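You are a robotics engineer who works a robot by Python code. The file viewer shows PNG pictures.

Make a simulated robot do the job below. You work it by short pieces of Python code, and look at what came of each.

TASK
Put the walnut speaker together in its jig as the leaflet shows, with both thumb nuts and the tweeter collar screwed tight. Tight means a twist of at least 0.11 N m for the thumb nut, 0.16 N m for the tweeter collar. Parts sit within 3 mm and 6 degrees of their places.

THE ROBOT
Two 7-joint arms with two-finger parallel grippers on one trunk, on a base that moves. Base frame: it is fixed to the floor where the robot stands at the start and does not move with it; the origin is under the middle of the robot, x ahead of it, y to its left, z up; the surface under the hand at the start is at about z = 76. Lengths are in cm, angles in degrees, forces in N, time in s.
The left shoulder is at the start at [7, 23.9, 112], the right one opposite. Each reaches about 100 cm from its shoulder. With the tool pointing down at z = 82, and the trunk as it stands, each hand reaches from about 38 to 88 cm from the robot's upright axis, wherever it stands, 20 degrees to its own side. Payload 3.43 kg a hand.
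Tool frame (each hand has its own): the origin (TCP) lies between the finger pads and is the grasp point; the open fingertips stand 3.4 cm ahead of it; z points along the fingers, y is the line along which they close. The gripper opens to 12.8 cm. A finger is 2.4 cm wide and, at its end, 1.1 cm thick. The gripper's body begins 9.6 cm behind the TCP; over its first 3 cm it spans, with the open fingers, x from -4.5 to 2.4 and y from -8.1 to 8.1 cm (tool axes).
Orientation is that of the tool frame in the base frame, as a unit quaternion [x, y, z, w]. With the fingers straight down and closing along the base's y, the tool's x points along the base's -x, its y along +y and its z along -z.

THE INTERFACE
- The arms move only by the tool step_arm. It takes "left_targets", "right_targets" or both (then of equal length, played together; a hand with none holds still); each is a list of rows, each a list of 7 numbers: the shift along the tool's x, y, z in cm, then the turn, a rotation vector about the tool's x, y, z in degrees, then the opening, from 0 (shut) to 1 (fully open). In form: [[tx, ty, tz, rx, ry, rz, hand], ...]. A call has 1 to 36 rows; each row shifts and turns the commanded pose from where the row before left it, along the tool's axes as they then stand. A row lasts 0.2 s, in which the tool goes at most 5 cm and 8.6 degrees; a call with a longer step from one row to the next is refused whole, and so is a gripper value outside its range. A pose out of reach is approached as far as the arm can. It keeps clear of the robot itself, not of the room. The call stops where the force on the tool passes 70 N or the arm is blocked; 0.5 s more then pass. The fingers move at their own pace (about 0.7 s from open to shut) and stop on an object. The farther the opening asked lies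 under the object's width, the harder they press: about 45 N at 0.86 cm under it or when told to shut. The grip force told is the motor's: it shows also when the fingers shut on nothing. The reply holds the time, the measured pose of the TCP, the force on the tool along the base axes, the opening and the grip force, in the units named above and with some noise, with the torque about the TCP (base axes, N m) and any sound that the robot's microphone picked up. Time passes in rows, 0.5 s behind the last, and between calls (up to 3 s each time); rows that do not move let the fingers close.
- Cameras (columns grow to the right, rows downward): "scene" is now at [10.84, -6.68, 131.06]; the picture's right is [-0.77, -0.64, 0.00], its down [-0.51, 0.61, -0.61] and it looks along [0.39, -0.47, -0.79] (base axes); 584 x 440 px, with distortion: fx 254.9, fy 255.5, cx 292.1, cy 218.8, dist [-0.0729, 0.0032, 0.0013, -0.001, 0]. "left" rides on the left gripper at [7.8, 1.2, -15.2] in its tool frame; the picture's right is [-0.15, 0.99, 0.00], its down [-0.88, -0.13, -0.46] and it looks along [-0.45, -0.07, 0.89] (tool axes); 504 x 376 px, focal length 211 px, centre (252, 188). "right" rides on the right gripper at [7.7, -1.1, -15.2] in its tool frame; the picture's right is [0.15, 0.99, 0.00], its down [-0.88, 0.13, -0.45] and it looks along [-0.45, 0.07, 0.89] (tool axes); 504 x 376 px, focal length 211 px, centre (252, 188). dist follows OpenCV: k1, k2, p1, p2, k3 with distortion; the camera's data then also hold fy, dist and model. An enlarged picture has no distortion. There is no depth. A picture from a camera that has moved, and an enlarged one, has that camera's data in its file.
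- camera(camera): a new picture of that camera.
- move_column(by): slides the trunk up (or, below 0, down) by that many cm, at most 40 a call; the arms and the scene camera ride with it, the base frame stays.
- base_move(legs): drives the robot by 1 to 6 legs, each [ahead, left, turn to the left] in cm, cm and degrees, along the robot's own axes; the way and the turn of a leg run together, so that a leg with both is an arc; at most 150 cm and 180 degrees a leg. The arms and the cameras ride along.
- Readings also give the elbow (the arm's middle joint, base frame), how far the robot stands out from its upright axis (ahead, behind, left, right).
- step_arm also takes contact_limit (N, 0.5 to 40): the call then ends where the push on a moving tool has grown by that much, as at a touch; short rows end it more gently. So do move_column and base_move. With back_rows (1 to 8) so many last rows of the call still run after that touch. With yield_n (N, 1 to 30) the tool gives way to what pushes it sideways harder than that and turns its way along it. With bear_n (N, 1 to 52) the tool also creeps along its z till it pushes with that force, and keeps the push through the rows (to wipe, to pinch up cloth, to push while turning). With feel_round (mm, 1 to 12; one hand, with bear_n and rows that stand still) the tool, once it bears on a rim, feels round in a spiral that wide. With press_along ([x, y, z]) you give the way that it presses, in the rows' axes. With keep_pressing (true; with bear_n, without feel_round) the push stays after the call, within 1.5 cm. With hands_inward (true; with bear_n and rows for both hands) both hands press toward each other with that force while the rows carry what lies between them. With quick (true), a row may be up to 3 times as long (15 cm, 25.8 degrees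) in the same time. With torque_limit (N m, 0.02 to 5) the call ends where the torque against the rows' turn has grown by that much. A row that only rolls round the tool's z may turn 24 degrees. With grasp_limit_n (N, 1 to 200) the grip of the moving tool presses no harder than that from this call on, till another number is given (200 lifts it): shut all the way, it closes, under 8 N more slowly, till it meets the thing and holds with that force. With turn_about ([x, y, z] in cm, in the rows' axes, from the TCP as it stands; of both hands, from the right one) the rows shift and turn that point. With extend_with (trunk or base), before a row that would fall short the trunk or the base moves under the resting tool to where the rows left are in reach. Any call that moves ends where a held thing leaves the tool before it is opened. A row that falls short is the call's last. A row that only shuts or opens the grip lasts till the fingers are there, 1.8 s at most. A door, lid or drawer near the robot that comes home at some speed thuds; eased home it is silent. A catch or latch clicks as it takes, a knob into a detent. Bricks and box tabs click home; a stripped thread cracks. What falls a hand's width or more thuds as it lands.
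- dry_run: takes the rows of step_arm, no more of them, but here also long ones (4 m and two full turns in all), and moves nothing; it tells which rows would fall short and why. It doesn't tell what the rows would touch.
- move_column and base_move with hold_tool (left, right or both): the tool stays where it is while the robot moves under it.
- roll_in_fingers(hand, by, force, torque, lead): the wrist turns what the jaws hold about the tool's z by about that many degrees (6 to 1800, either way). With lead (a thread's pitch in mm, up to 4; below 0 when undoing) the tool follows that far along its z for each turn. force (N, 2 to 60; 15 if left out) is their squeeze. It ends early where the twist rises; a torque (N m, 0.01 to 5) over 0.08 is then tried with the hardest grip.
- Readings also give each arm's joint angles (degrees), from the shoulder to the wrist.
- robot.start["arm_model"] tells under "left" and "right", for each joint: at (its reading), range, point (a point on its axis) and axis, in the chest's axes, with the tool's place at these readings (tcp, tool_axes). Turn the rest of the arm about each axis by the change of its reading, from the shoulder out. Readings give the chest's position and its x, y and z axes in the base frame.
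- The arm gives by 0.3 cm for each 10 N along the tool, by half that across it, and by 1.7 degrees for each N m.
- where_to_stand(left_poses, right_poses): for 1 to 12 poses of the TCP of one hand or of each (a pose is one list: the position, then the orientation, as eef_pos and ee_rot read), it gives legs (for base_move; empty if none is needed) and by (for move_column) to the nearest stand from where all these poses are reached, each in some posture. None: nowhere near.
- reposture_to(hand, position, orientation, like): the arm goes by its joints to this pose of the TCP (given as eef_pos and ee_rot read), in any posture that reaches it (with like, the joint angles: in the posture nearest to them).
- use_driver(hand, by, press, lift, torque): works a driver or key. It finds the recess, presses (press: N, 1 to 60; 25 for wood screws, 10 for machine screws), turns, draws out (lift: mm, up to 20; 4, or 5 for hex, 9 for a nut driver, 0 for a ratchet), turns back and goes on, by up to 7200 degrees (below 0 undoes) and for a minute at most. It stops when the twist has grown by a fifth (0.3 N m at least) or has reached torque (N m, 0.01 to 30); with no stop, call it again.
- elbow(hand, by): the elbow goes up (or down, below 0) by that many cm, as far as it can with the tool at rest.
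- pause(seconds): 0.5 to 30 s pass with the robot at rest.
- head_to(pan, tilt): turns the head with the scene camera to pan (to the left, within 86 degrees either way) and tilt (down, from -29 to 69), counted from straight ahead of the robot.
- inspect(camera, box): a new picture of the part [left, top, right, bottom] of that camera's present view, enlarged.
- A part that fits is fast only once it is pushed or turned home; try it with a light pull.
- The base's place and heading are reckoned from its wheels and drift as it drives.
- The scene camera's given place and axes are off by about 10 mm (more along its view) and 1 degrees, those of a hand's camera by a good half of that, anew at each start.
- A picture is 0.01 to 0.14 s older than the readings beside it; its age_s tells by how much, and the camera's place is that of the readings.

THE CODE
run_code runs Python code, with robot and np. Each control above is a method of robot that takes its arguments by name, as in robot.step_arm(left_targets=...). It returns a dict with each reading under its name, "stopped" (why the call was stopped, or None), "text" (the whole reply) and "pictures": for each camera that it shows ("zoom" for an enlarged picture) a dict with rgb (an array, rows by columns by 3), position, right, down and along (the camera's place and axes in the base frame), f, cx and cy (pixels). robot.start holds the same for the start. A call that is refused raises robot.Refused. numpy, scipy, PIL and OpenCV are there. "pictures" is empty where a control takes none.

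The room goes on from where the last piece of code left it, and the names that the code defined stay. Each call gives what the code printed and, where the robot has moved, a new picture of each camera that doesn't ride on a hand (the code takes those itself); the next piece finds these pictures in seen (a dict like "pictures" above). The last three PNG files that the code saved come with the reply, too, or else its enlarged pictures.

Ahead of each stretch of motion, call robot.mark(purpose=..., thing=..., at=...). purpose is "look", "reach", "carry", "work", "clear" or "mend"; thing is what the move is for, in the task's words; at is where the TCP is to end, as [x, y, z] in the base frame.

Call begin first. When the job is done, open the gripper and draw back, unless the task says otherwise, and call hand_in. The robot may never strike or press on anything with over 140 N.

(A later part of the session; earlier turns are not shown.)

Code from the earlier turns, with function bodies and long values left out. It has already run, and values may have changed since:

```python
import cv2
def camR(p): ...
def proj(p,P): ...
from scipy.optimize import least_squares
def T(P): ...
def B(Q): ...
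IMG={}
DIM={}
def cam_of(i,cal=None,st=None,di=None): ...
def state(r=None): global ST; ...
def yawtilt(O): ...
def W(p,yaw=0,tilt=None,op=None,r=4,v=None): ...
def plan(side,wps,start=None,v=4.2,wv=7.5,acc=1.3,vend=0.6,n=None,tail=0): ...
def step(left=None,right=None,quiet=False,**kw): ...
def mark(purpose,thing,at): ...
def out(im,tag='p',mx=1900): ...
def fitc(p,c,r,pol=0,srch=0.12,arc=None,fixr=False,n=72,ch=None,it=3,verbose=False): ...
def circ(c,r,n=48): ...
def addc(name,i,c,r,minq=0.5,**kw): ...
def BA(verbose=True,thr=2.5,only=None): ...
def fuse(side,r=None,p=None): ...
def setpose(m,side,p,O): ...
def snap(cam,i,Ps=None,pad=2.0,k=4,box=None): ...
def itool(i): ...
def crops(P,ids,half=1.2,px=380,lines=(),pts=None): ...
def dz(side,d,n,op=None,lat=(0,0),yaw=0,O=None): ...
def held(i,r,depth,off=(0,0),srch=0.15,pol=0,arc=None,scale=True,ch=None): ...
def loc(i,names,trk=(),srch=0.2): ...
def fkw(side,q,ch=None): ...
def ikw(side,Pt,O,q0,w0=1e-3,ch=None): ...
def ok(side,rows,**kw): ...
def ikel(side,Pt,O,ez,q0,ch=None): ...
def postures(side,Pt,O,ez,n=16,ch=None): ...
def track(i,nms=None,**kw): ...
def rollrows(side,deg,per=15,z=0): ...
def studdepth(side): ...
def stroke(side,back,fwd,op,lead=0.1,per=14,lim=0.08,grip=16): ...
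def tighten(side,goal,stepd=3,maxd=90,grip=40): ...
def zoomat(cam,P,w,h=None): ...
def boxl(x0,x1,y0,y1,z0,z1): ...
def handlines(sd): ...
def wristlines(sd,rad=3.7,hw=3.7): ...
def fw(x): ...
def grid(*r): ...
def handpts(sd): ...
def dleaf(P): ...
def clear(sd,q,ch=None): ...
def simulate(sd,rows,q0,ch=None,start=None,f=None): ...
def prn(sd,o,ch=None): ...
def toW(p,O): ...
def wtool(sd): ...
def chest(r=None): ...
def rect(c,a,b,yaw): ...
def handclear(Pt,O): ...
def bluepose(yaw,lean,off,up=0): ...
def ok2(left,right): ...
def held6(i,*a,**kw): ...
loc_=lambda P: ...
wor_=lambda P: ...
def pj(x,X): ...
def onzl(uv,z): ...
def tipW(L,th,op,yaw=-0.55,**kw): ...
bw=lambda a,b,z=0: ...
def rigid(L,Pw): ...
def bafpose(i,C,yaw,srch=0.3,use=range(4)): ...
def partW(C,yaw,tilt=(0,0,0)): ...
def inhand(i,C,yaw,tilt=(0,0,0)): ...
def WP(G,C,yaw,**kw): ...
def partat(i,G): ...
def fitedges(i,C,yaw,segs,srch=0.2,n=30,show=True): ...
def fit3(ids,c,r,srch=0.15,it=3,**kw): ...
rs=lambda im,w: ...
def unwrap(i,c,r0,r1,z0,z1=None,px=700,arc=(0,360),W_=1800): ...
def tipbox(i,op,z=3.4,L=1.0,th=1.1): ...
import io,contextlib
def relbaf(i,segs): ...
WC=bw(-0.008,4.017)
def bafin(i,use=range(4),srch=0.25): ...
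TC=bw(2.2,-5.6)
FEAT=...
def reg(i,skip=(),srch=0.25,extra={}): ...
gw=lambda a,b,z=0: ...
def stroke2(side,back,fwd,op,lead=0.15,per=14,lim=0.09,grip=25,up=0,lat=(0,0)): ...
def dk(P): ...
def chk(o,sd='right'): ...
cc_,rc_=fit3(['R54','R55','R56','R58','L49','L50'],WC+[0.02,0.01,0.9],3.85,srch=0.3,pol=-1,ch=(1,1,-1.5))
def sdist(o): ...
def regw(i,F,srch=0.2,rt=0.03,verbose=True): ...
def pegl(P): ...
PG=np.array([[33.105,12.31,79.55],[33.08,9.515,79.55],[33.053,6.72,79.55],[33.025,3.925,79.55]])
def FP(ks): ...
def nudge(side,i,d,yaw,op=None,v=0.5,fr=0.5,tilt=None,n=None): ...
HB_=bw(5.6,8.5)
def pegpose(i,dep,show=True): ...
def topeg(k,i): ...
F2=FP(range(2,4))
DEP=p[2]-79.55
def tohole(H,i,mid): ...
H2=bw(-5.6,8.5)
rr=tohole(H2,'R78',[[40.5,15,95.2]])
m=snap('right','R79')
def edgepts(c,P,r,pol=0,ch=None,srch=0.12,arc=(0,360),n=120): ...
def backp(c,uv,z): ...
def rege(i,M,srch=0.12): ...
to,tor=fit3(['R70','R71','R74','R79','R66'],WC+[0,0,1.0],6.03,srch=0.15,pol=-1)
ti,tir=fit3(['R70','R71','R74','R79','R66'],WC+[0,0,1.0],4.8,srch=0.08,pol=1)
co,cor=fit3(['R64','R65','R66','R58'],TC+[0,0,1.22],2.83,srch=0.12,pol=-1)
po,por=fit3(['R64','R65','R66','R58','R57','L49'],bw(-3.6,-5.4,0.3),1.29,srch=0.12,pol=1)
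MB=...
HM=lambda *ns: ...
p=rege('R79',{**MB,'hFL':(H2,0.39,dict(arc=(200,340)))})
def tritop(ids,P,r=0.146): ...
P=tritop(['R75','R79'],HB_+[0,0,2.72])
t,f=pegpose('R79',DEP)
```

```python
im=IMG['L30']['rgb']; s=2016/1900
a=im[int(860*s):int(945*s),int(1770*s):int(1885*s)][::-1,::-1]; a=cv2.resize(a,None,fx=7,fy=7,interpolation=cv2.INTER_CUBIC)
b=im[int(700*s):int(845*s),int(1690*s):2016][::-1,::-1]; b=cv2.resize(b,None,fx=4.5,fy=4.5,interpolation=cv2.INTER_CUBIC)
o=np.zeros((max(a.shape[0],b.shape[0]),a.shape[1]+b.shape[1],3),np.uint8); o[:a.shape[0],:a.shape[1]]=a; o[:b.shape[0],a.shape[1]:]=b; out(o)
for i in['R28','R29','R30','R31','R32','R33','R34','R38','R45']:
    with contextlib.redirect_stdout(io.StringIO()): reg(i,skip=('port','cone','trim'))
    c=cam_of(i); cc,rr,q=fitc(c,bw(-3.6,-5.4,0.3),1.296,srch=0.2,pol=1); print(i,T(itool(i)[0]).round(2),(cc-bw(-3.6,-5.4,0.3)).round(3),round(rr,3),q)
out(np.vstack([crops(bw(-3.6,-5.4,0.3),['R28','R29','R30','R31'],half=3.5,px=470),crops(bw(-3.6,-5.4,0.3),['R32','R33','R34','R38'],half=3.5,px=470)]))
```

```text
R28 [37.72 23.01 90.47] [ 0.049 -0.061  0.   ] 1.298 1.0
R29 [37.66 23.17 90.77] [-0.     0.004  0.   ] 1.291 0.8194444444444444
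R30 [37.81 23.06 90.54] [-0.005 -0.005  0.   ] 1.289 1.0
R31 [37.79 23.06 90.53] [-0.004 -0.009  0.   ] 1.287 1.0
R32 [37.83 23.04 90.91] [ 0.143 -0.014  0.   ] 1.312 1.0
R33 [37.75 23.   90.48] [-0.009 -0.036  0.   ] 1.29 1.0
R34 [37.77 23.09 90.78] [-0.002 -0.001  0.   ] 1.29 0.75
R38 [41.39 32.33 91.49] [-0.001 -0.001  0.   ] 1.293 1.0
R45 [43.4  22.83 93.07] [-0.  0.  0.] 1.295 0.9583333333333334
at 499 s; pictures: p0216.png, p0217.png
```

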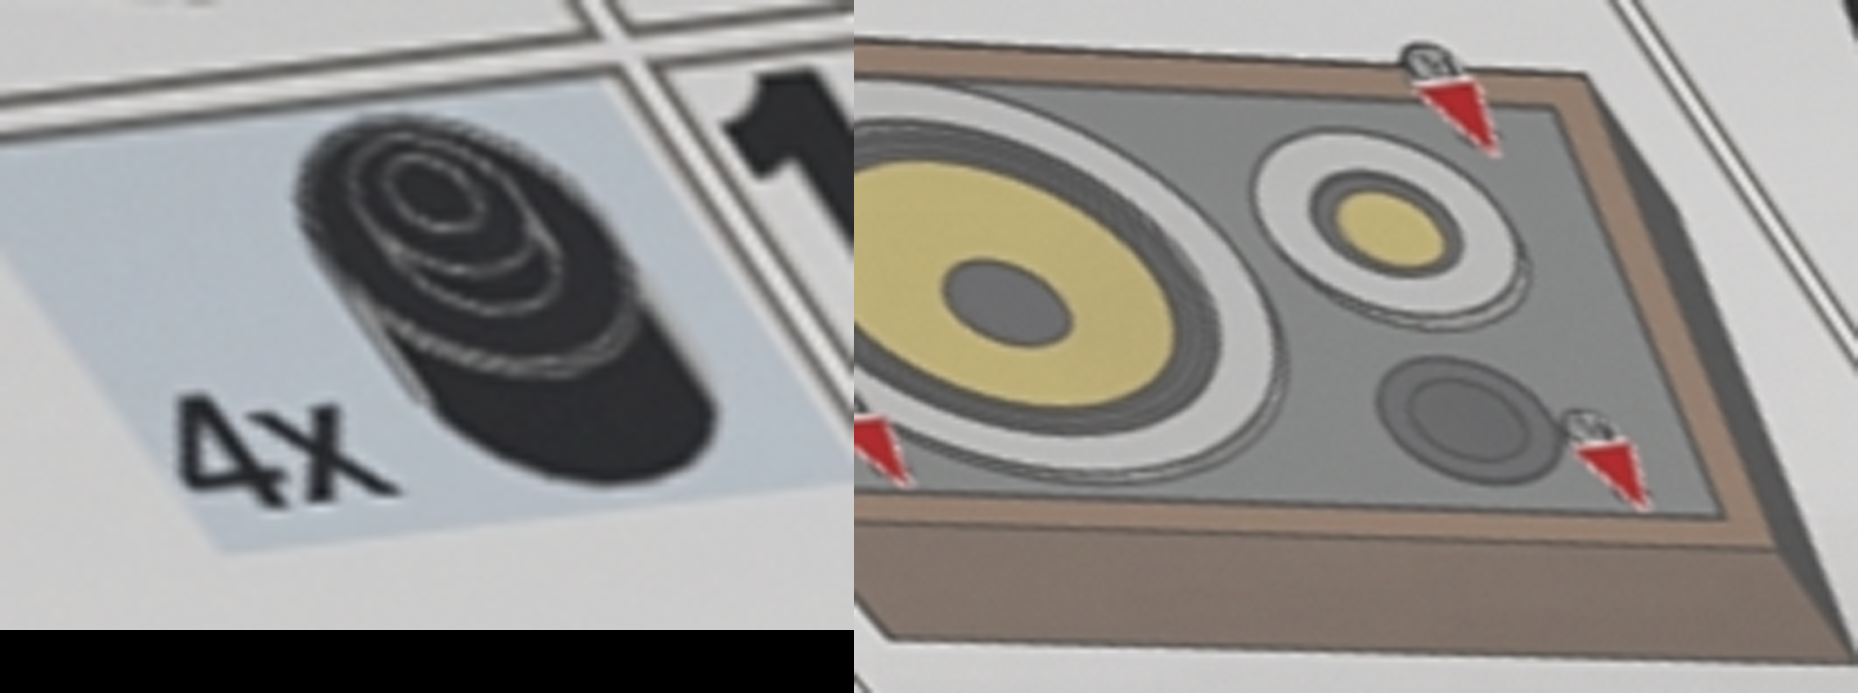

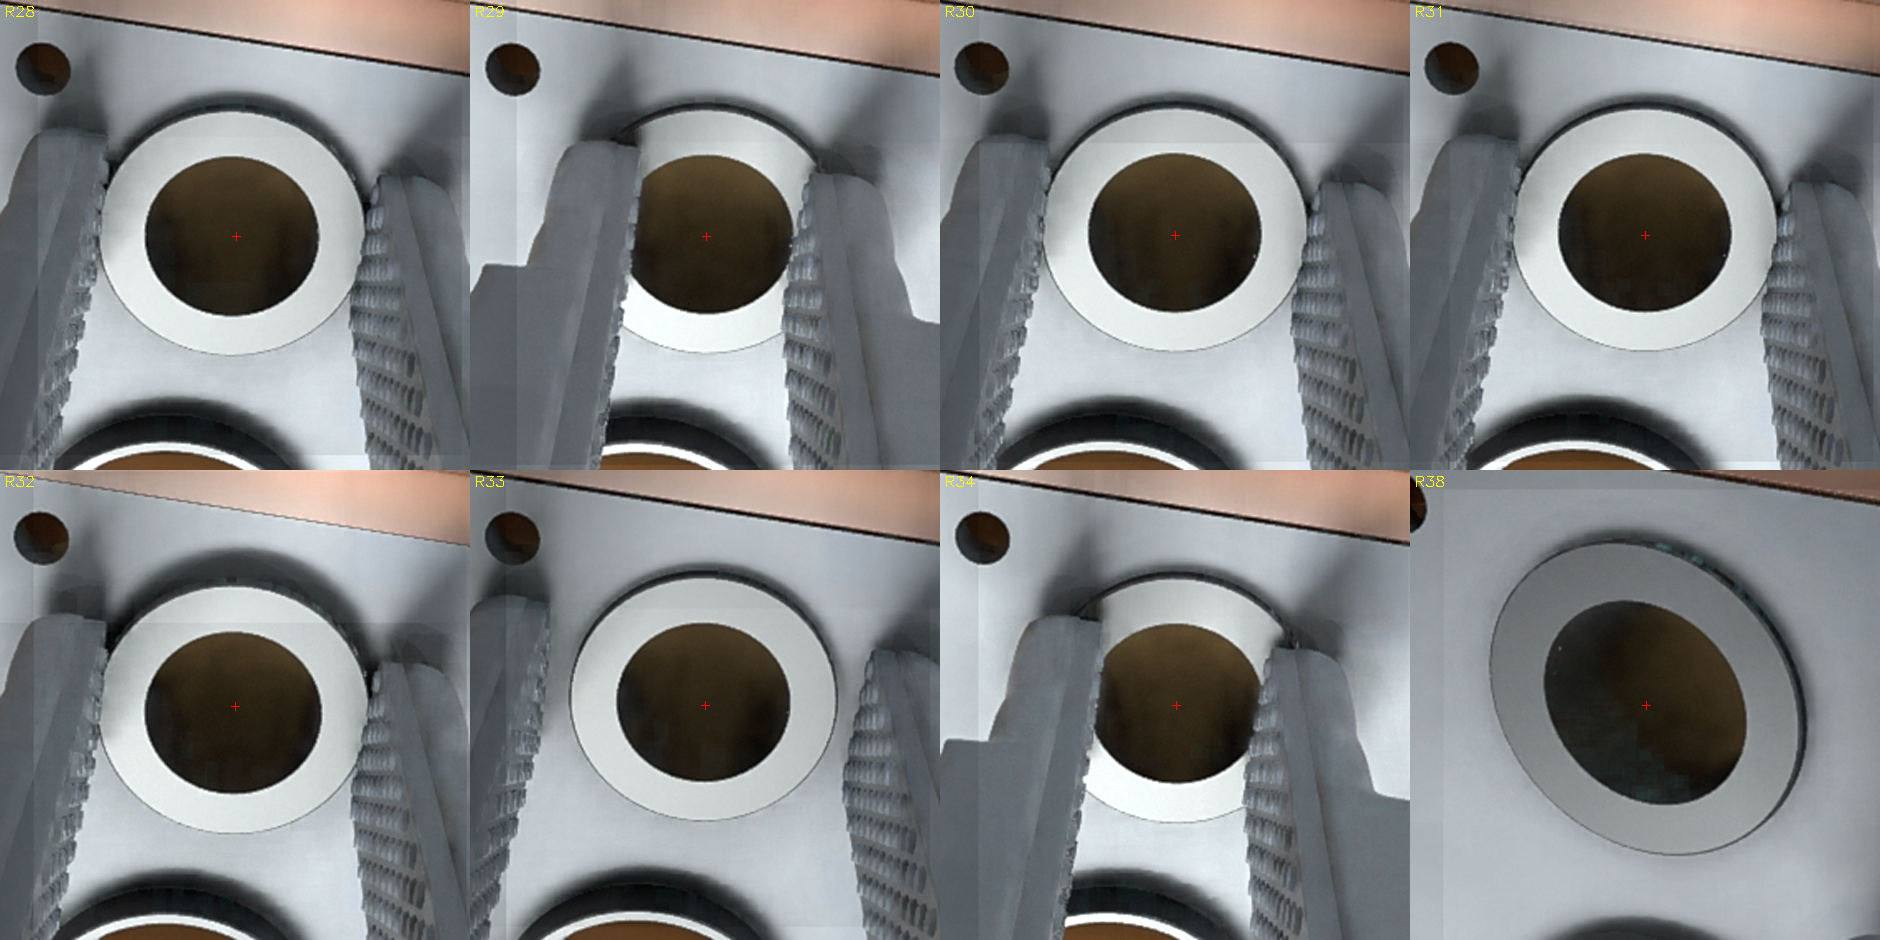

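```python
rr=nudge('right','R79',[-0.01,0.085,-0.55],90,op=0,tilt=[0.05,0,0],n=3)
r=step(right=ok('right',rr),contact_limit=3)
M2={**MB,'hFL':(H2,0.39,dict(arc=(225,315)))}; M2.pop('porto')
m=snap('right','R80'); p=rege('R80',M2,srch=0.2); t,f=pegpose('R80',DEP); print(t-H2,f-H2)
out(crops(H2+[0,0,1],['R80'],half=2.5,px=800,lines=pegl(t)+[circ(H2,0.39)]))
```

```text
t 500.4 stopped: None ["right joints allow a turn about the tool's z of: [150.0, -220.0]"] chest z 135.79
  right [36.25 37.06 92.55] yaw 89.76 tilt [-0.1   0.06] eef [36.18 36.84 92.56] F [ 0.9 -0.3  0. ] M [ 0.02  0.05 -0.02] op 1.15 g 26.2 q [64, -4, -104, 118, 61, -93, 33] elb [ 52.   7. 116.]
R80 [('tro', 104, 0.001, 0.85), ('tri', 93, 0.001, 1.0), ('cone', 114, -0.001, 1.0), ('port', 19, -0.002, 1.0), ('hFL', 20, 0.001, 1.0)] d [-0.    0.03 -0.16 -0.05  0.02  0.02] tool [35.858 36.949 92.715] 90.03 [-0.01  0.06]
R80 top [ 0.027  0.022 -2.133] 0.219 0.38 foot-top [-0.034 -0.032 -2.5  ] 0.93
[ 0.02807623 -0.01291528  3.63240247] [-0.00639337 -0.04480583  1.13240247]
at 500 s; pictures: scene, p0218.png
```

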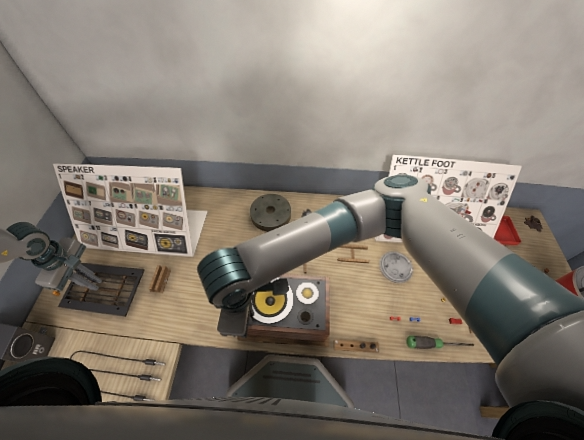

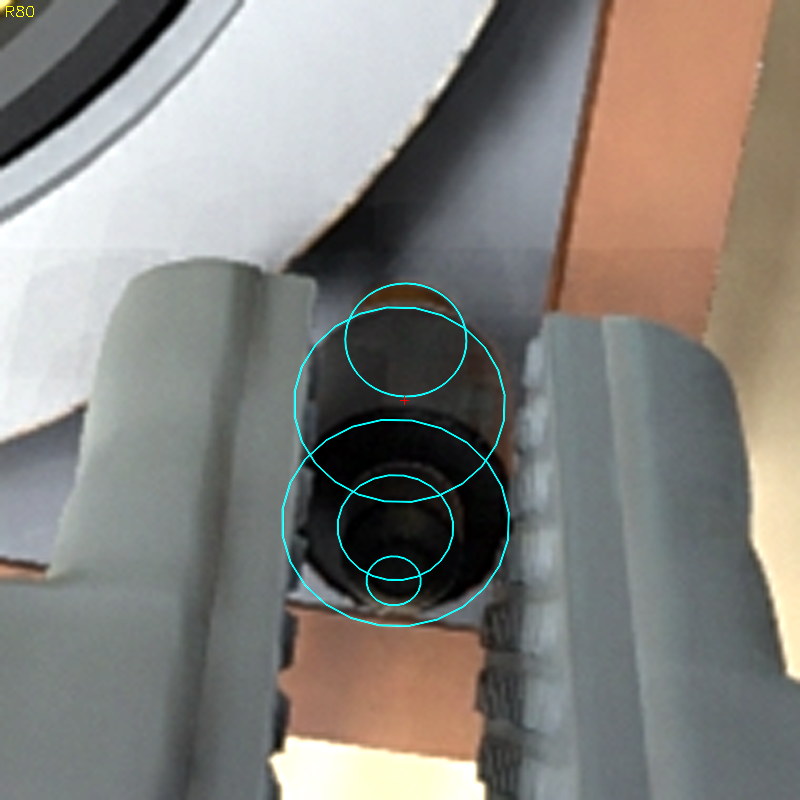

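```python
r=step(right=dz('right',0.15,2,op=0,lat=(0.0,0.095)),contact_limit=3)
m=snap('right','R81'); p=rege('R81',M2,srch=0.2); t,f=pegpose('R81',DEP); print(p+[0,-0.06,-DEP]-H2,t-H2,f-H2)
```

```text
t 501.2 stopped: None ["right joints allow a turn about the tool's z of: [150.0, -220.0]"] chest z 135.79
  right [36.15 37.01 92.46] yaw 89.82 tilt [0.02 0.01] eef [36.23 37.04 92.42] F [-0.3  0.1  0.2] M [-0.01 -0.   -0.03] op 1.15 g 26.6 q [63, -4, -104, 118, 61, -93, 33] elb [ 52.   7. 116.]
R81 [('tro', 103, -0.0, 0.82), ('tri', 89, 0.001, 1.0), ('cone', 114, -0.001, 1.0), ('port', 18, -0.002, 1.0), ('hFL', 22, -0.001, 0.95)] d [-0.03  0.01 -0.07  0.02  0.01  0.06] tool [35.865 37.039 92.508] 90.01 [-0.01  0.04]
R81 top [ 1.000e-03  2.600e-02 -2.133e+00] 0.23 0.32 foot-top [-0.009 -0.035 -2.5  ] 0.9
[ 0.0076725  -0.00465198  3.42490091] [0.0087467  0.08155273 3.42490091] [1.62353853e-04 4.62553331e-02 9.24900905e-01]
at 501 s; pictures: scene, 3784_zoom.png, 3785_zoom.png, 3786_zoom.png
```

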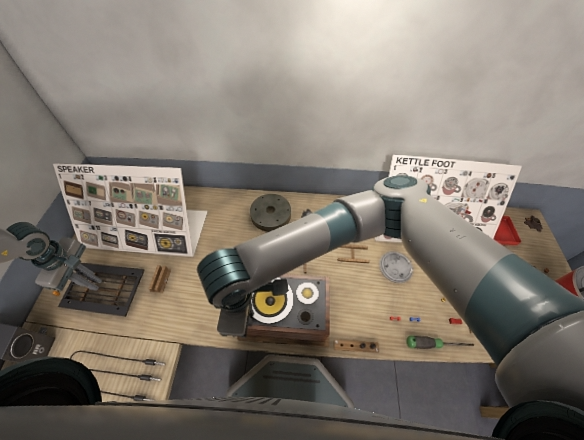

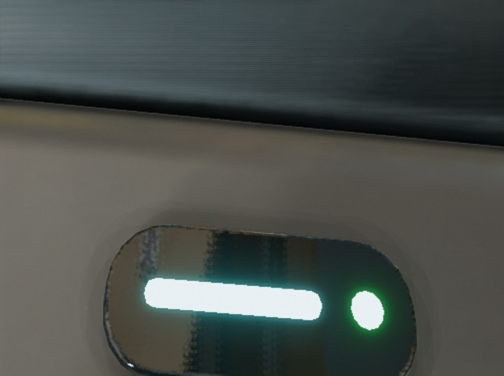

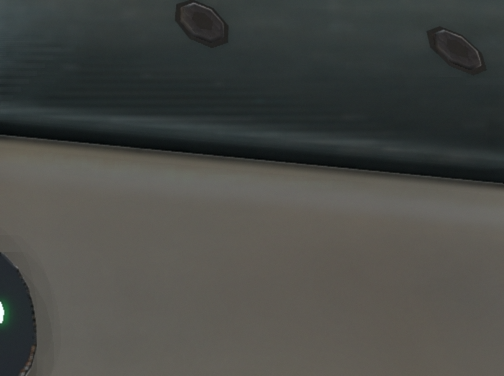

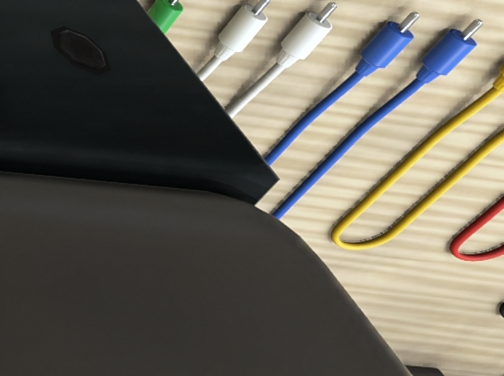

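```python
r=step(right=dz('right',1.3,10,op=0),contact_limit=7)
M2b={k:v for k,v in M2.items() if k!='hFL'}
m=snap('right','R82'); p=rege('R82',M2b,srch=0.2); t,f=pegpose('R82',DEP); print(p+[0,-0.06,-DEP]-H2,t-H2,f-H2)
out(crops(H2+[0,0,1],['R82'],half=2.5,px=800,lines=pegl(p+[0,-0.06,-DEP])+[circ(H2,0.39)]))
```

```text
t 503.2 stopped: stopped in row 8 (right hand): the force on the tool changed by as much as was asked; the commanded pose now lies on the row's line, as far along as the tool got ["right joints allow a turn about the tool's z of: [150.0, -220.0]", "stopped in row 8 (right hand): the force on the tool changed by as much as was asked; the commanded pose now lies on the row's line, as far along as the tool got"] chest z 135.77
  right [36.25 37.17 92.02] yaw 89.97 tilt [-0.05  0.13] eef [36.12 36.94 91.89] F [-0.9  1.  -2.4] M [0.05 0.03 0.03] op 1.15 g 26.2 q [63, -4, -104, 117, 61, -92, 32] elb [ 52.   6. 116.]
R82 [('tro', 105, -0.0, 0.83), ('tri', 93, 0.001, 1.0), ('cone', 114, -0.002, 1.0), ('port', 16, -0.001, 1.0)] d [-0.02 -0.04 -0.03 -0.   -0.04  0.1 ] tool [35.87  37.047 91.958] 90.03 [-0.01  0.13]
R82 top [-0.003 -0.051 -2.133] 0.137 0.97 foot-top [ 0.017  0.028 -2.5  ] 0.82
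[0.01271532 0.0036797  2.87564353] [0.00955876 0.01250474 2.87564353] [0.02611624 0.04029795 0.37564353]
at 503 s; pictures: scene, p0219.png
```

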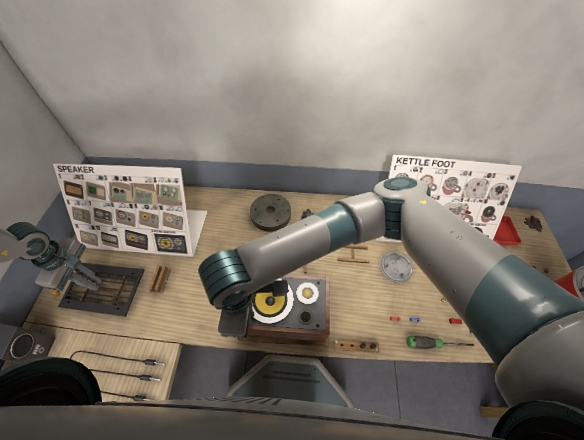

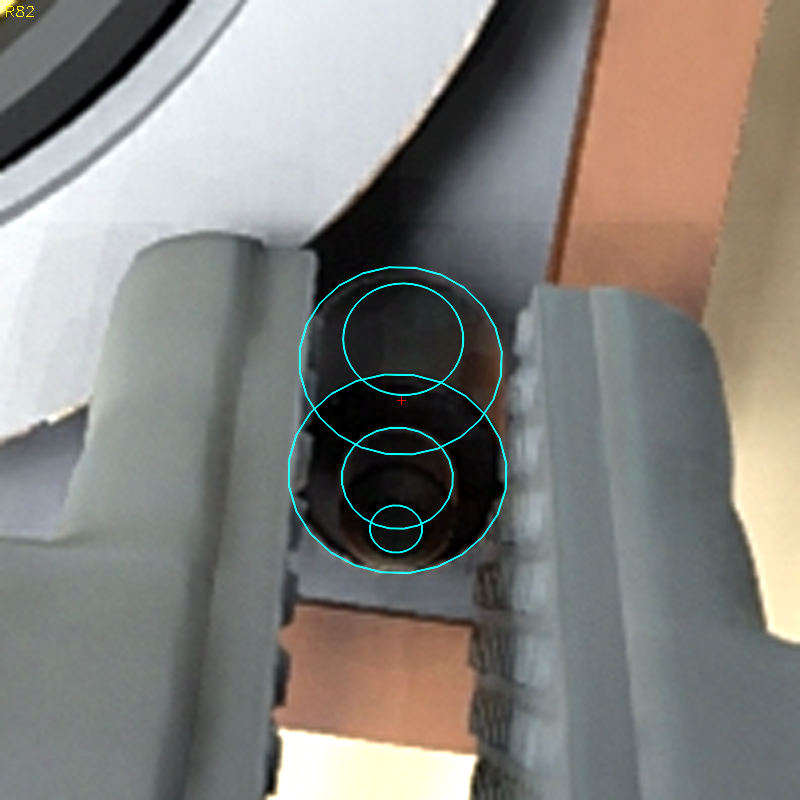

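```python
mark('work','grille peg',H2+[0,0,4.65])
r=step(right=dz('right',0.2,1,op=0)+dz('right',0.8,10,op=0),contact_limit=13)
m=snap('right','R83'); p=rege('R83',M2b,srch=0.2); t,f=pegpose('R83',DEP); print(p+[0,-0.06,-DEP]-H2,t-H2,f-H2)
out(crops(H2+[0,0,1],['R83'],half=2.5,px=800,lines=pegl(p+[0,-0.06,-DEP])+[circ(H2,0.39)]))
```

```text
t 505.6 stopped: None ["right joints allow a turn about the tool's z of: [160.0, -220.0]", 'heard: snap'] chest z 135.89
  right [36.18 37.09 91.61] yaw 89.87 tilt [0.04 0.03] eef [36.21 37.12 91.51] F [ 0.3 -1.5 11.7] M [-0.06 -0.02  0.02] op 1.15 g 26.7 q [63, -4, -104, 117, 60, -92, 32] elb [ 52.   7. 116.]
R83 [('tro', 103, 0.0, 0.84), ('tri', 88, 0.002, 1.0), ('cone', 114, -0.002, 1.0), ('port', 15, -0.001, 1.0)] d [-0.02 -0.1  -0.05 -0.05  0.05  0.04] tool [35.86  37.042 91.566] 90.08 [0.05 0.03]
R83 top [ 0.    -0.054 -2.133] 0.14 1.0 foot-top [-0.009  0.037 -2.5  ] 0.93
[ 3.25634093e-03 -1.22991148e-03  2.48300793e+00] [0.00355511 0.004468   2.48300793] [-0.00554683  0.04121076 -0.01699207]
at 506 s; pictures: scene, p0220.png
```

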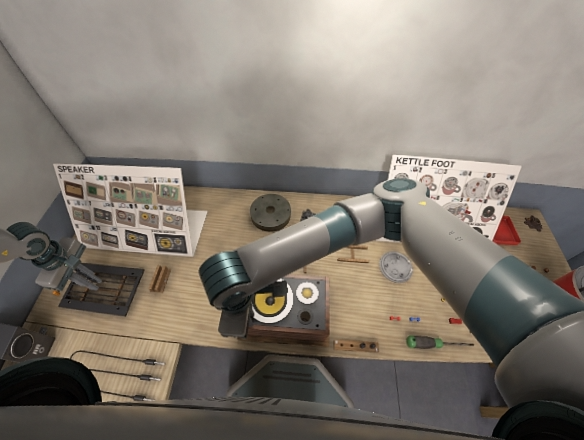

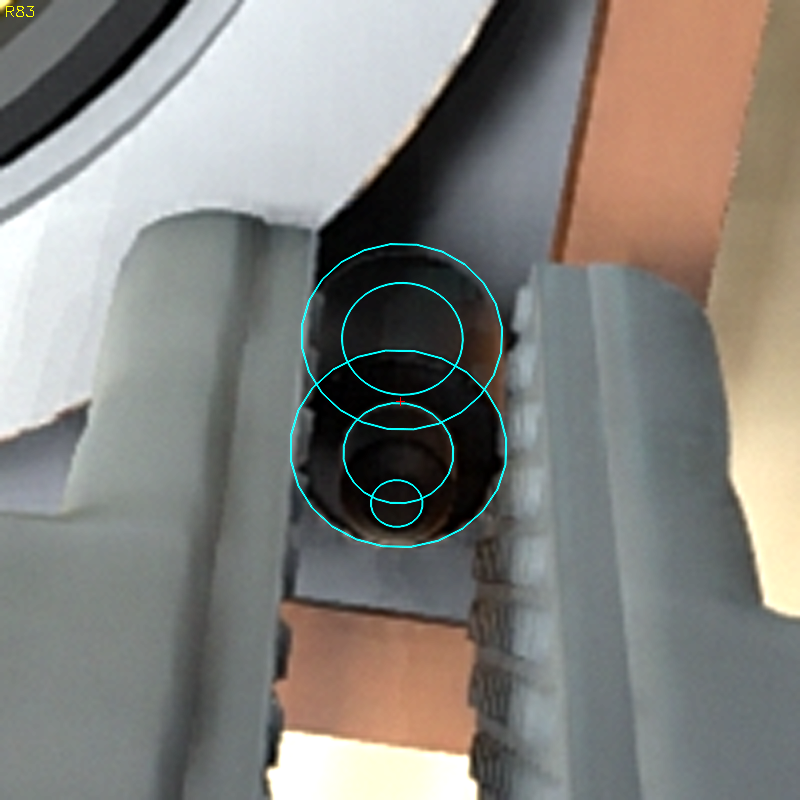

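```python
mark('mend','grille peg',HB_+[0,0,5.9])
r=step(right=dz('right',-0.3,1,op=0)+[[0]*7,[0,0,0,0,0,0,2.1/12.8]],grasp_limit_n=25)
p=T(wtool('right')[0]); print(p)
rr=plan('right',[W(p+[0,0,2.3],90,r=1.0),W(HB_+[-0.6,0,7.3],90,r=1.0),W(HB_+[-0.03,-0.03,6.65],90)],start=wtool('right'))
print(len(rr))
for k in range(3,len(rr)): rr[k][6]=0.0
r=step(right=ok('right',rr))
m=snap('right','R84'); M3={k:v for k,v in MB.items() if k!='porto'}; p=rege('R84',M3,srch=0.25); print(p-HB_); out(m)
```

```text
t 506.6 stopped: None ["right joints allow a turn about the tool's z of: [160.0, -220.0]"] chest z 136.0
  right [36.25 37.05 91.49] yaw 89.95 tilt [0.08 0.08] eef [36.22 37.1  91.5 ] F [-0.9  0.7  6.1] M [-0.02  0.    0.  ] op 2.06 g 0.0 q [63, -4, -104, 117, 60, -92, 32] elb [ 51.   7. 116.]
[35.8844759  37.10650266 91.49641108]
6
t 508.2 stopped: None ["right joints allow a turn about the tool's z of: [170.0, -190.0]"] chest z 135.91
  right [47.32 36.89 93.34] yaw 89.79 tilt [-0.24  0.17] eef [47.28 36.66 93.32] F [0.6 0.4 0.3] M [0.02 0.03 0.  ] op 0.02 g 15.6 q [68, 0, -99, 106, 67, -88, 16] elb [ 54.   4. 119.]
R84 [('tro', 120, -0.0, 0.83), ('tri', 119, 0.0, 1.0), ('cone', 114, 0.0, 1.0), ('port', 37, 0.001, 1.0)] d [-0.03  0.01 -0.06  0.04  0.05  0.03] tool [46.967 36.809 93.383] 89.93 [-0.28  0.17]
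[-0.08971996 -0.08643762  6.433437  ]
at 508 s; pictures: scene, p0221.png
```

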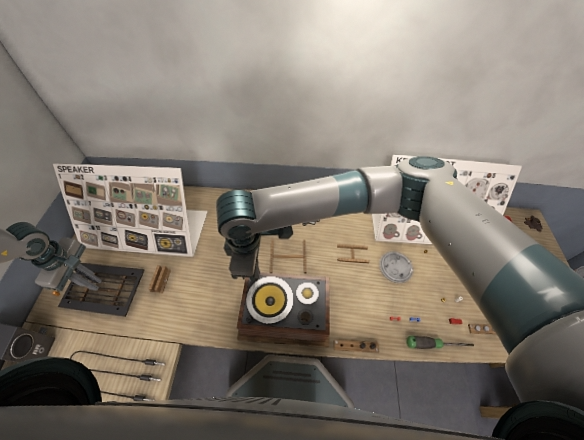

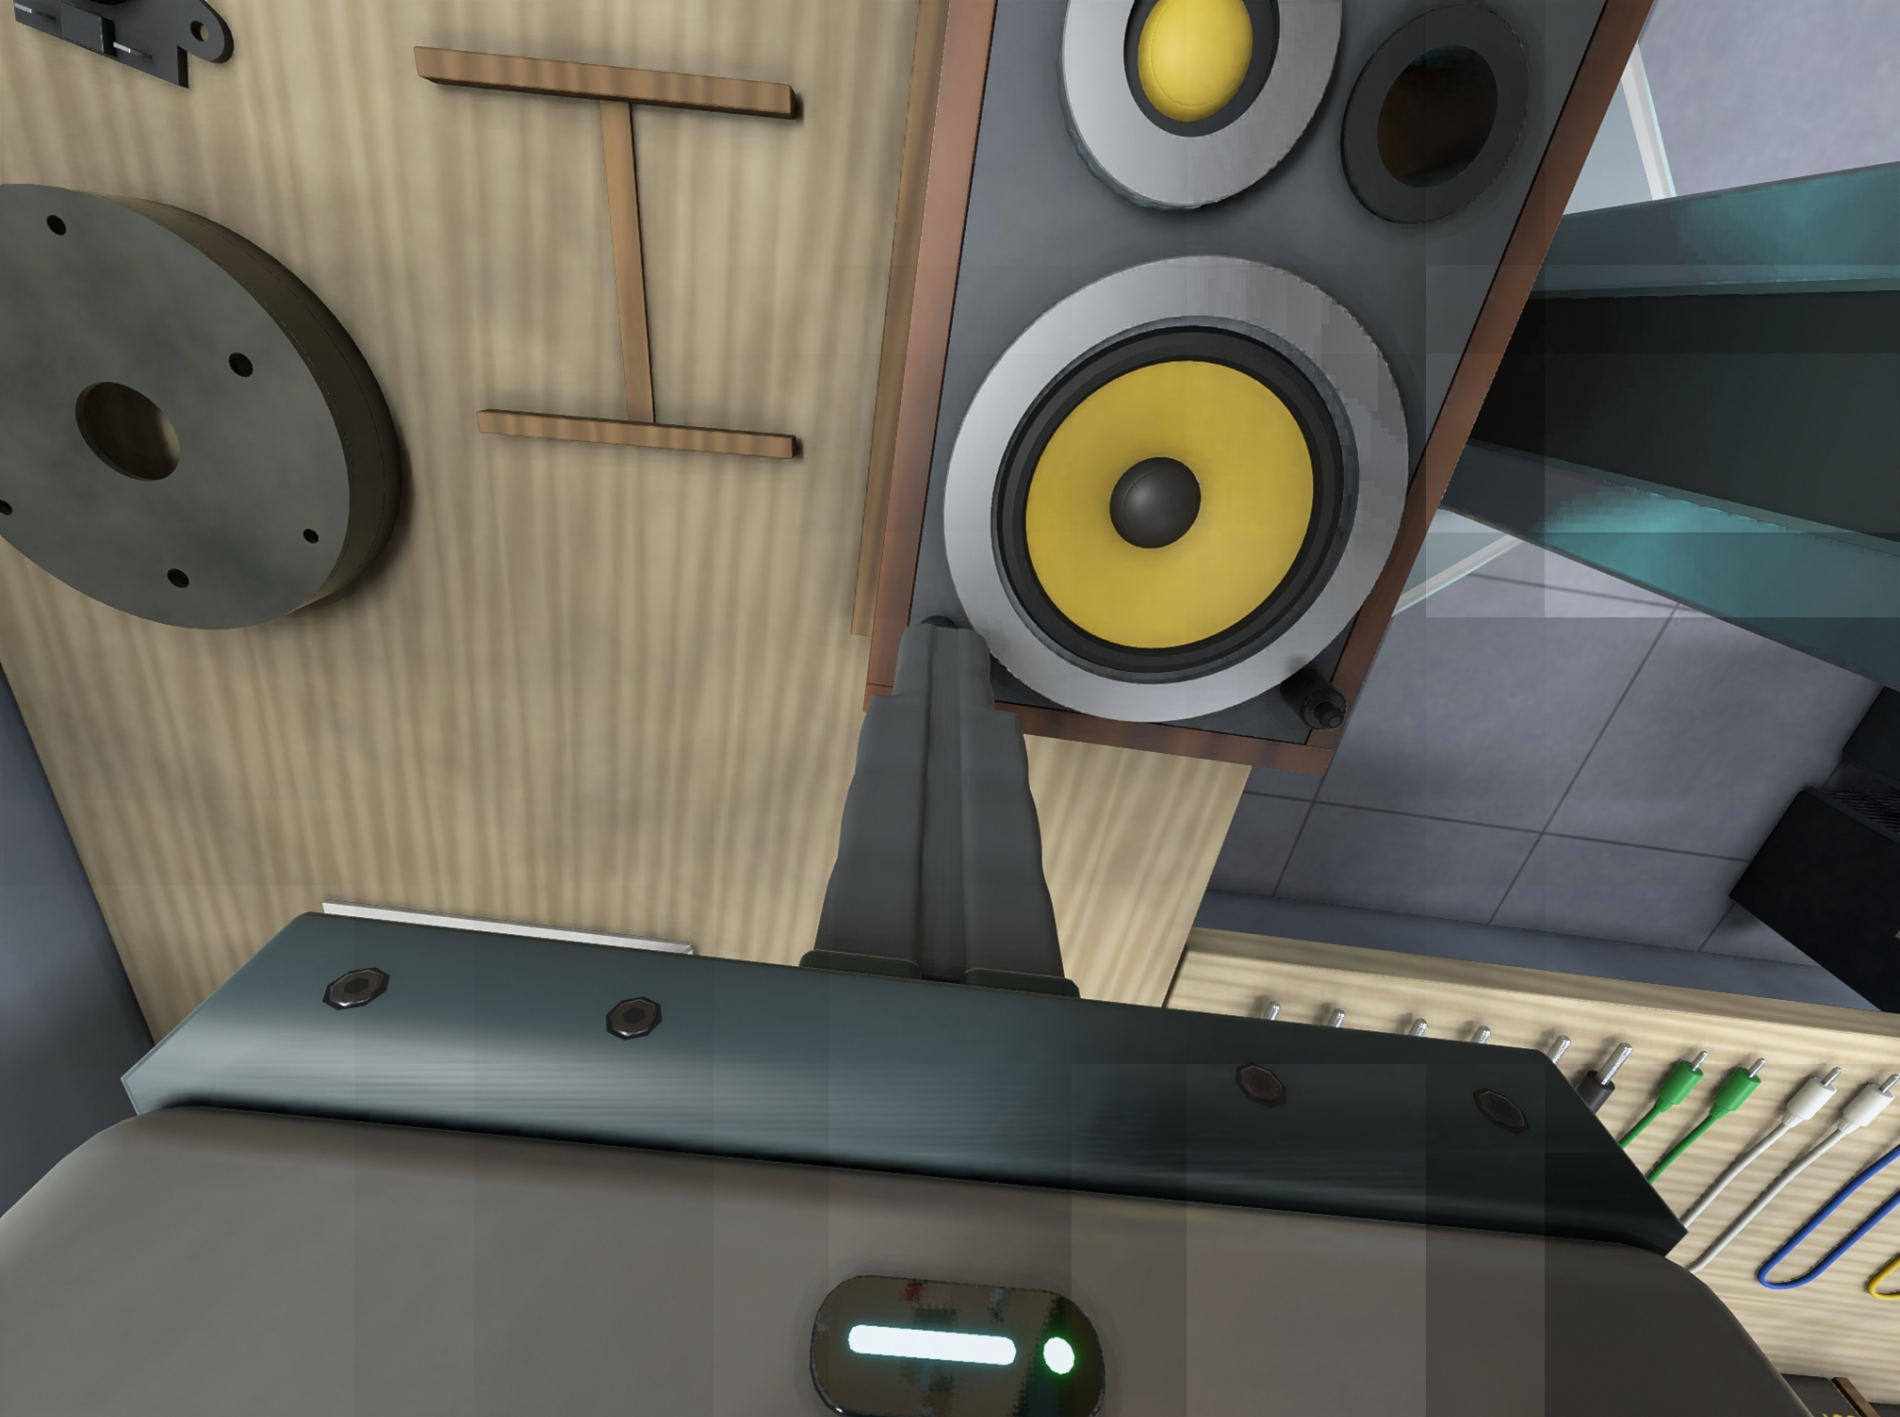

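```python
r=step(right=dz('right',0.2,1,op=0,lat=(0.05,0.05))+dz('right',0.78,9,op=0),contact_limit=12)
m=snap('right','R85'); p=rege('R85',M3,srch=0.2); print(p-HB_-[0,0,3.4])
P=tritop(['R84','R85'],H2+[0,0,2.5]) if False else None
c=cam_of('R85'); print((fitc(c,H2+[0,0,2.52],0.146,srch=0.12,pol=-1)[0]-H2).round(3)); out(m,mx=1000)
```

```text
t 510.4 stopped: stopped in row 8 (right hand): the force on the tool changed by as much as was asked; the commanded pose now lies on the row's line, as far along as the tool got ["right joints allow a turn about the tool's z of: [170.0, -190.0]", "stopped in row 8 (right hand): the force on the tool changed by as much as was asked; the commanded pose now lies on the row's line, as far along as the tool got"] chest z 135.9
  right [47.27 36.9  93.15] yaw 89.81 tilt [-0.23  0.05] eef [47.4  36.88 93.06] F [-0.2 -0.8  0.1] M [ 0.   -0.01  0.  ] op 0.02 g 15.3 q [68, 0, -99, 106, 66, -88, 16] elb [ 53.   3. 120.]
R85 [('tro', 120, -0.002, 0.85), ('tri', 119, 0.001, 1.0), ('cone', 114, 0.001, 1.0), ('port', 36, 0.001, 1.0)] d [-0.11 -0.07 -0.13  0.02  0.04  0.02] tool [47.095 36.844 93.191] 89.93 [-0.25  0.1 ]
[ 0.03806746 -0.05197567  2.84098957]
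[ 0.045 -0.027  2.52 ]
at 510 s; pictures: scene, p0222.png
```

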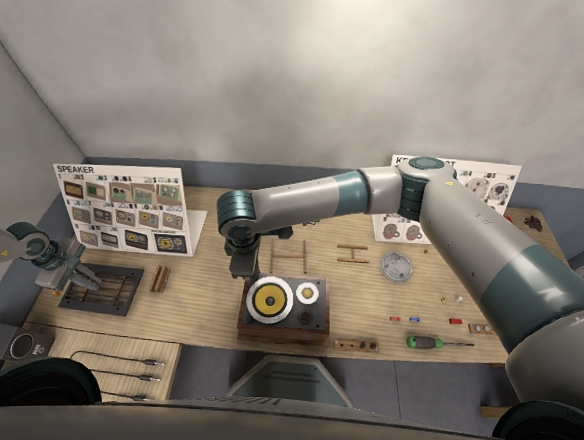

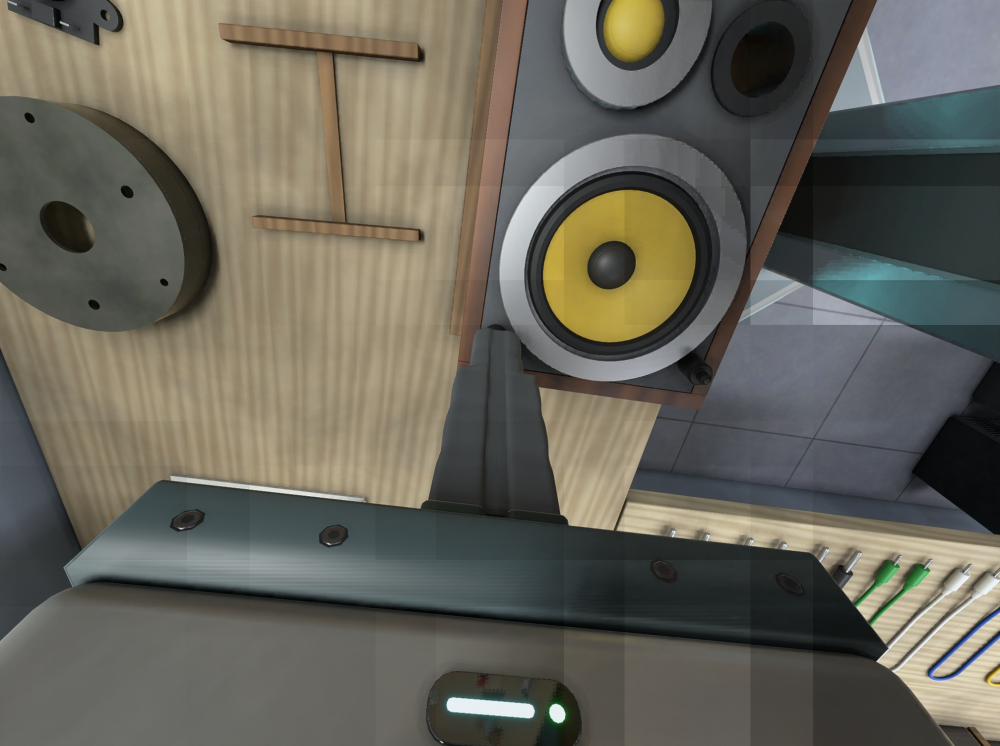

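```python
r=step(right=dz('right',0.2,1,op=0,lat=(0.0,0.04))+dz('right',0.56,8,op=0),contact_limit=15)
m=snap('right','R86'); p=rege('R86',M3,srch=0.2); print(p-HB_-[0,0,3.4]); out(m,mx=1000)
```

```text
t 512.5 stopped: None ["right joints allow a turn about the tool's z of: [170.0, -190.0]", 'heard: snap'] chest z 135.91
  right [47.4  37.02 92.83] yaw 89.63 tilt [-0.21 -0.03] eef [47.44 36.83 92.91] F [-0.4  0.3 10.5] M [-0.03  0.01  0.02] op 0.02 g 15.3 q [68, 0, -99, 105, 66, -88, 16] elb [ 53.   3. 119.]
R86 [('tro', 118, -0.002, 0.87), ('tri', 117, 0.001, 1.0), ('cone', 114, 0.0, 1.0), ('port', 37, 0.0, 1.0)] d [-0.   -0.06 -0.01 -0.06  0.12 -0.06] tool [47.035 36.944 92.865] 89.96 [-0.12  0.03]
[-0.02196449  0.04844907  2.51498626]
at 513 s; pictures: scene, p0223.png
```

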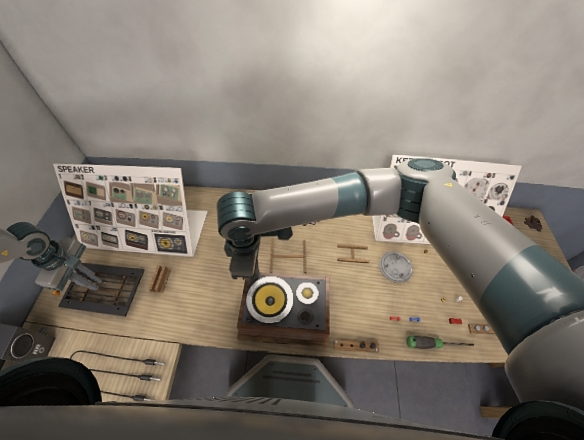

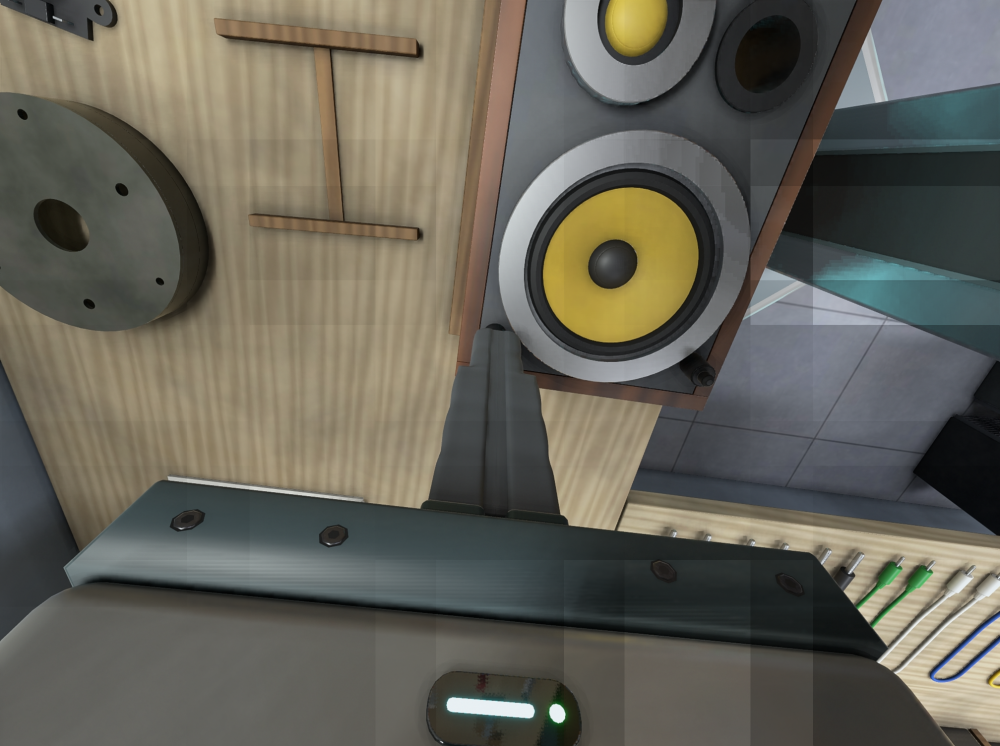

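```python
def topeg(k,i,sag=0,op=2.4,far=True):
    p0,O0=itool(i); p0=p0-[0,0,sag]; p=T(p0); P=PG[k]
    wr=[W(p+[0,0,(94.3-p[2])],90,r=1.2)]+([W([max(41.8,min(p[0],43)),min(p[1]-3,14.5),94],90,r=3,op=op)] if far else [W([max(41.5,p[0]-3),p[1]-6.5,93.6],90,r=2.5,op=op)])+[W([39,P[1]+1.0,89],90,r=3),W([33.6,P[1],84.2],90,r=0.8),W(P+[0,0,3.55],90)]
    rr=plan('right',wr,start=(p0,O0)); o=simulate('right',rr,ST['right_joint angles']); print([x[0].round(1).tolist() for x in o]); print(sdist(o)); return ok('right',rr)
rr=topeg(2,'R86',sag=0.32)
mark('reach','grille peg',PG[2]+[0,0,2.15])
r=step(right=rr)
def FH(k):
    F=FP(range(k,4))
    for j in range(k): F['hole%d'%j]=(PG[j]-[0,0,2.53],0.403,dict(pol=1))
    return F
m=snap('right','R87'); F=FH(2); p=regw('R87',F,srch=0.3,rt=0.04); p=regw('R87',F,srch=0.1); print(PG[2]-p); out(crops(PG[2],['R87'],half=5,px=700,lines=pegl(PG[2])))
```

```text
[[46.8, 37.1, 94.4], [46.3, 34.6, 94.7], [45.7, 30.9, 94.7], [45.0, 26.9, 94.6], [44.2, 22.9, 94.6], [43.5, 18.8, 94.5], [42.6, 14.9, 94.1], [41.0, 11.7, 92.2], [39.1, 8.9, 89.9], [36.7, 7.6, 87.6], [34.7, 7.2, 85.8], [33.4, 7.0, 84.4], [32.9, 7.0, 83.5]]
[50.7, 48.6, 45.7, 42.7, 39.9, 37.4, 35.1, 33.5, 32.5, 31.8, 31.6, 31.7, 32.1]
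t 515.6 stopped: None ["right joints allow a turn about the tool's z of: [230.0, -210.0]"] chest z 135.85
  right [33.33  6.81 83.11] yaw 89.73 tilt [-0.17 -0.01] eef [33.3   6.74 83.18] F [ 0.2  0.3 -1. ] M [ 0.01 -0.02  0.03] op 2.35 g 0.1 q [54, 42, -115, 137, 34, -81, 15] elb [ 40. -26. 115.]
R87 ['ps1', 'ps2', 'top2', 'sh2', 'top3', 'sh3', 'hole0', 'hole1'] res px 0.6 d [ 0.03  0.09 -0.08  0.2  -0.   -0.02] tool [33.028  6.781 83.229] 89.91 [-0.36 -0.09]
R87 ['ps1', 'ps2', 'top2', 'sh2', 'top3', 'sh3', 'hole0', 'hole1'] res px 0.6 d [ 0.03  0.09 -0.09  0.21 -0.   -0.02] tool [33.028  6.782 83.231] 89.91 [-0.37 -0.09]
[ 0.02526213 -0.06178702 -3.68089791]
at 516 s; pictures: scene, p0224.png
```

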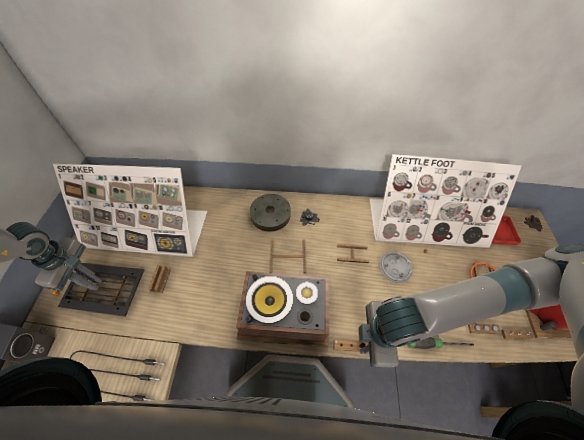

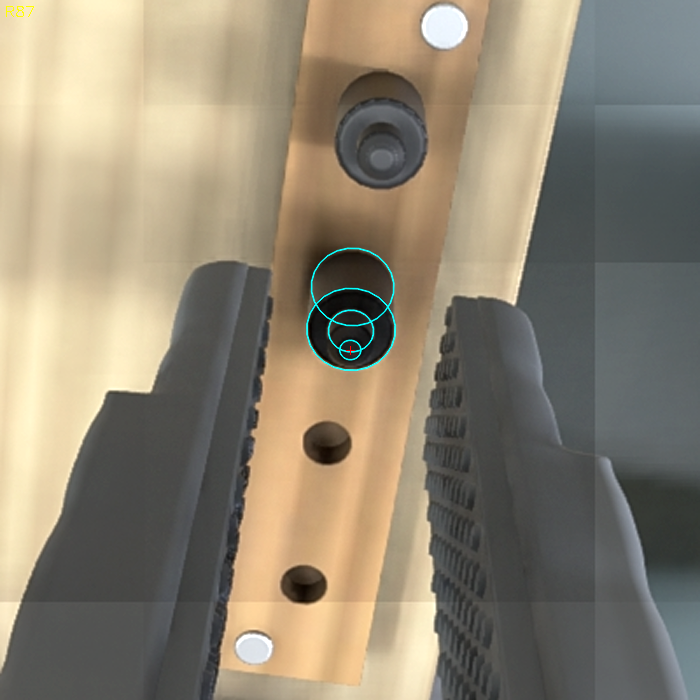

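```python
d=PG[2]-p
rr=nudge('right','R87',[0.6*d[0],0.8*d[1],d[2]+2.17],90,op=2.0,tilt=[-0.15,-0.05,0],n=4)
r=step(right=ok('right',rr))
m=snap('right','R88'); p=regw('R88',F,srch=0.2); p=regw('R88',F,srch=0.1); print(PG[2]-p); out(crops(PG[2],['R88'],half=4,px=600))
```

```text
t 516.9 stopped: None ["right joints allow a turn about the tool's z of: [260.0, -210.0]"] chest z 135.85
  right [33.42  6.67 81.67] yaw 89.85 tilt [0.2  0.11] eef [33.34  6.5  81.62] F [-0.8  0.4  0. ] M [0.01 0.01 0.01] op 1.95 g 0.1 q [53, 42, -116, 135, 33, -79, 14] elb [ 39. -26. 114.]
R88 ['ps1', 'ps2', 'top2', 'sh2', 'top3', 'sh3', 'hole0', 'hole1'] res px 0.5 d [ 0.05  0.1   0.01  0.2  -0.04 -0.  ] tool [33.071  6.643 81.657] 89.93 [-0.01  0.09]
R88 ['ps1', 'ps2', 'top2', 'sh2', 'top3', 'sh3', 'hole0', 'hole1'] res px 0.5 d [ 0.05  0.11  0.01  0.2  -0.04  0.  ] tool [33.071  6.644 81.657] 89.93 [-0.01  0.08]
[-0.01783045  0.07637677 -2.1069175 ]
at 517 s; pictures: scene, p0225.png
```

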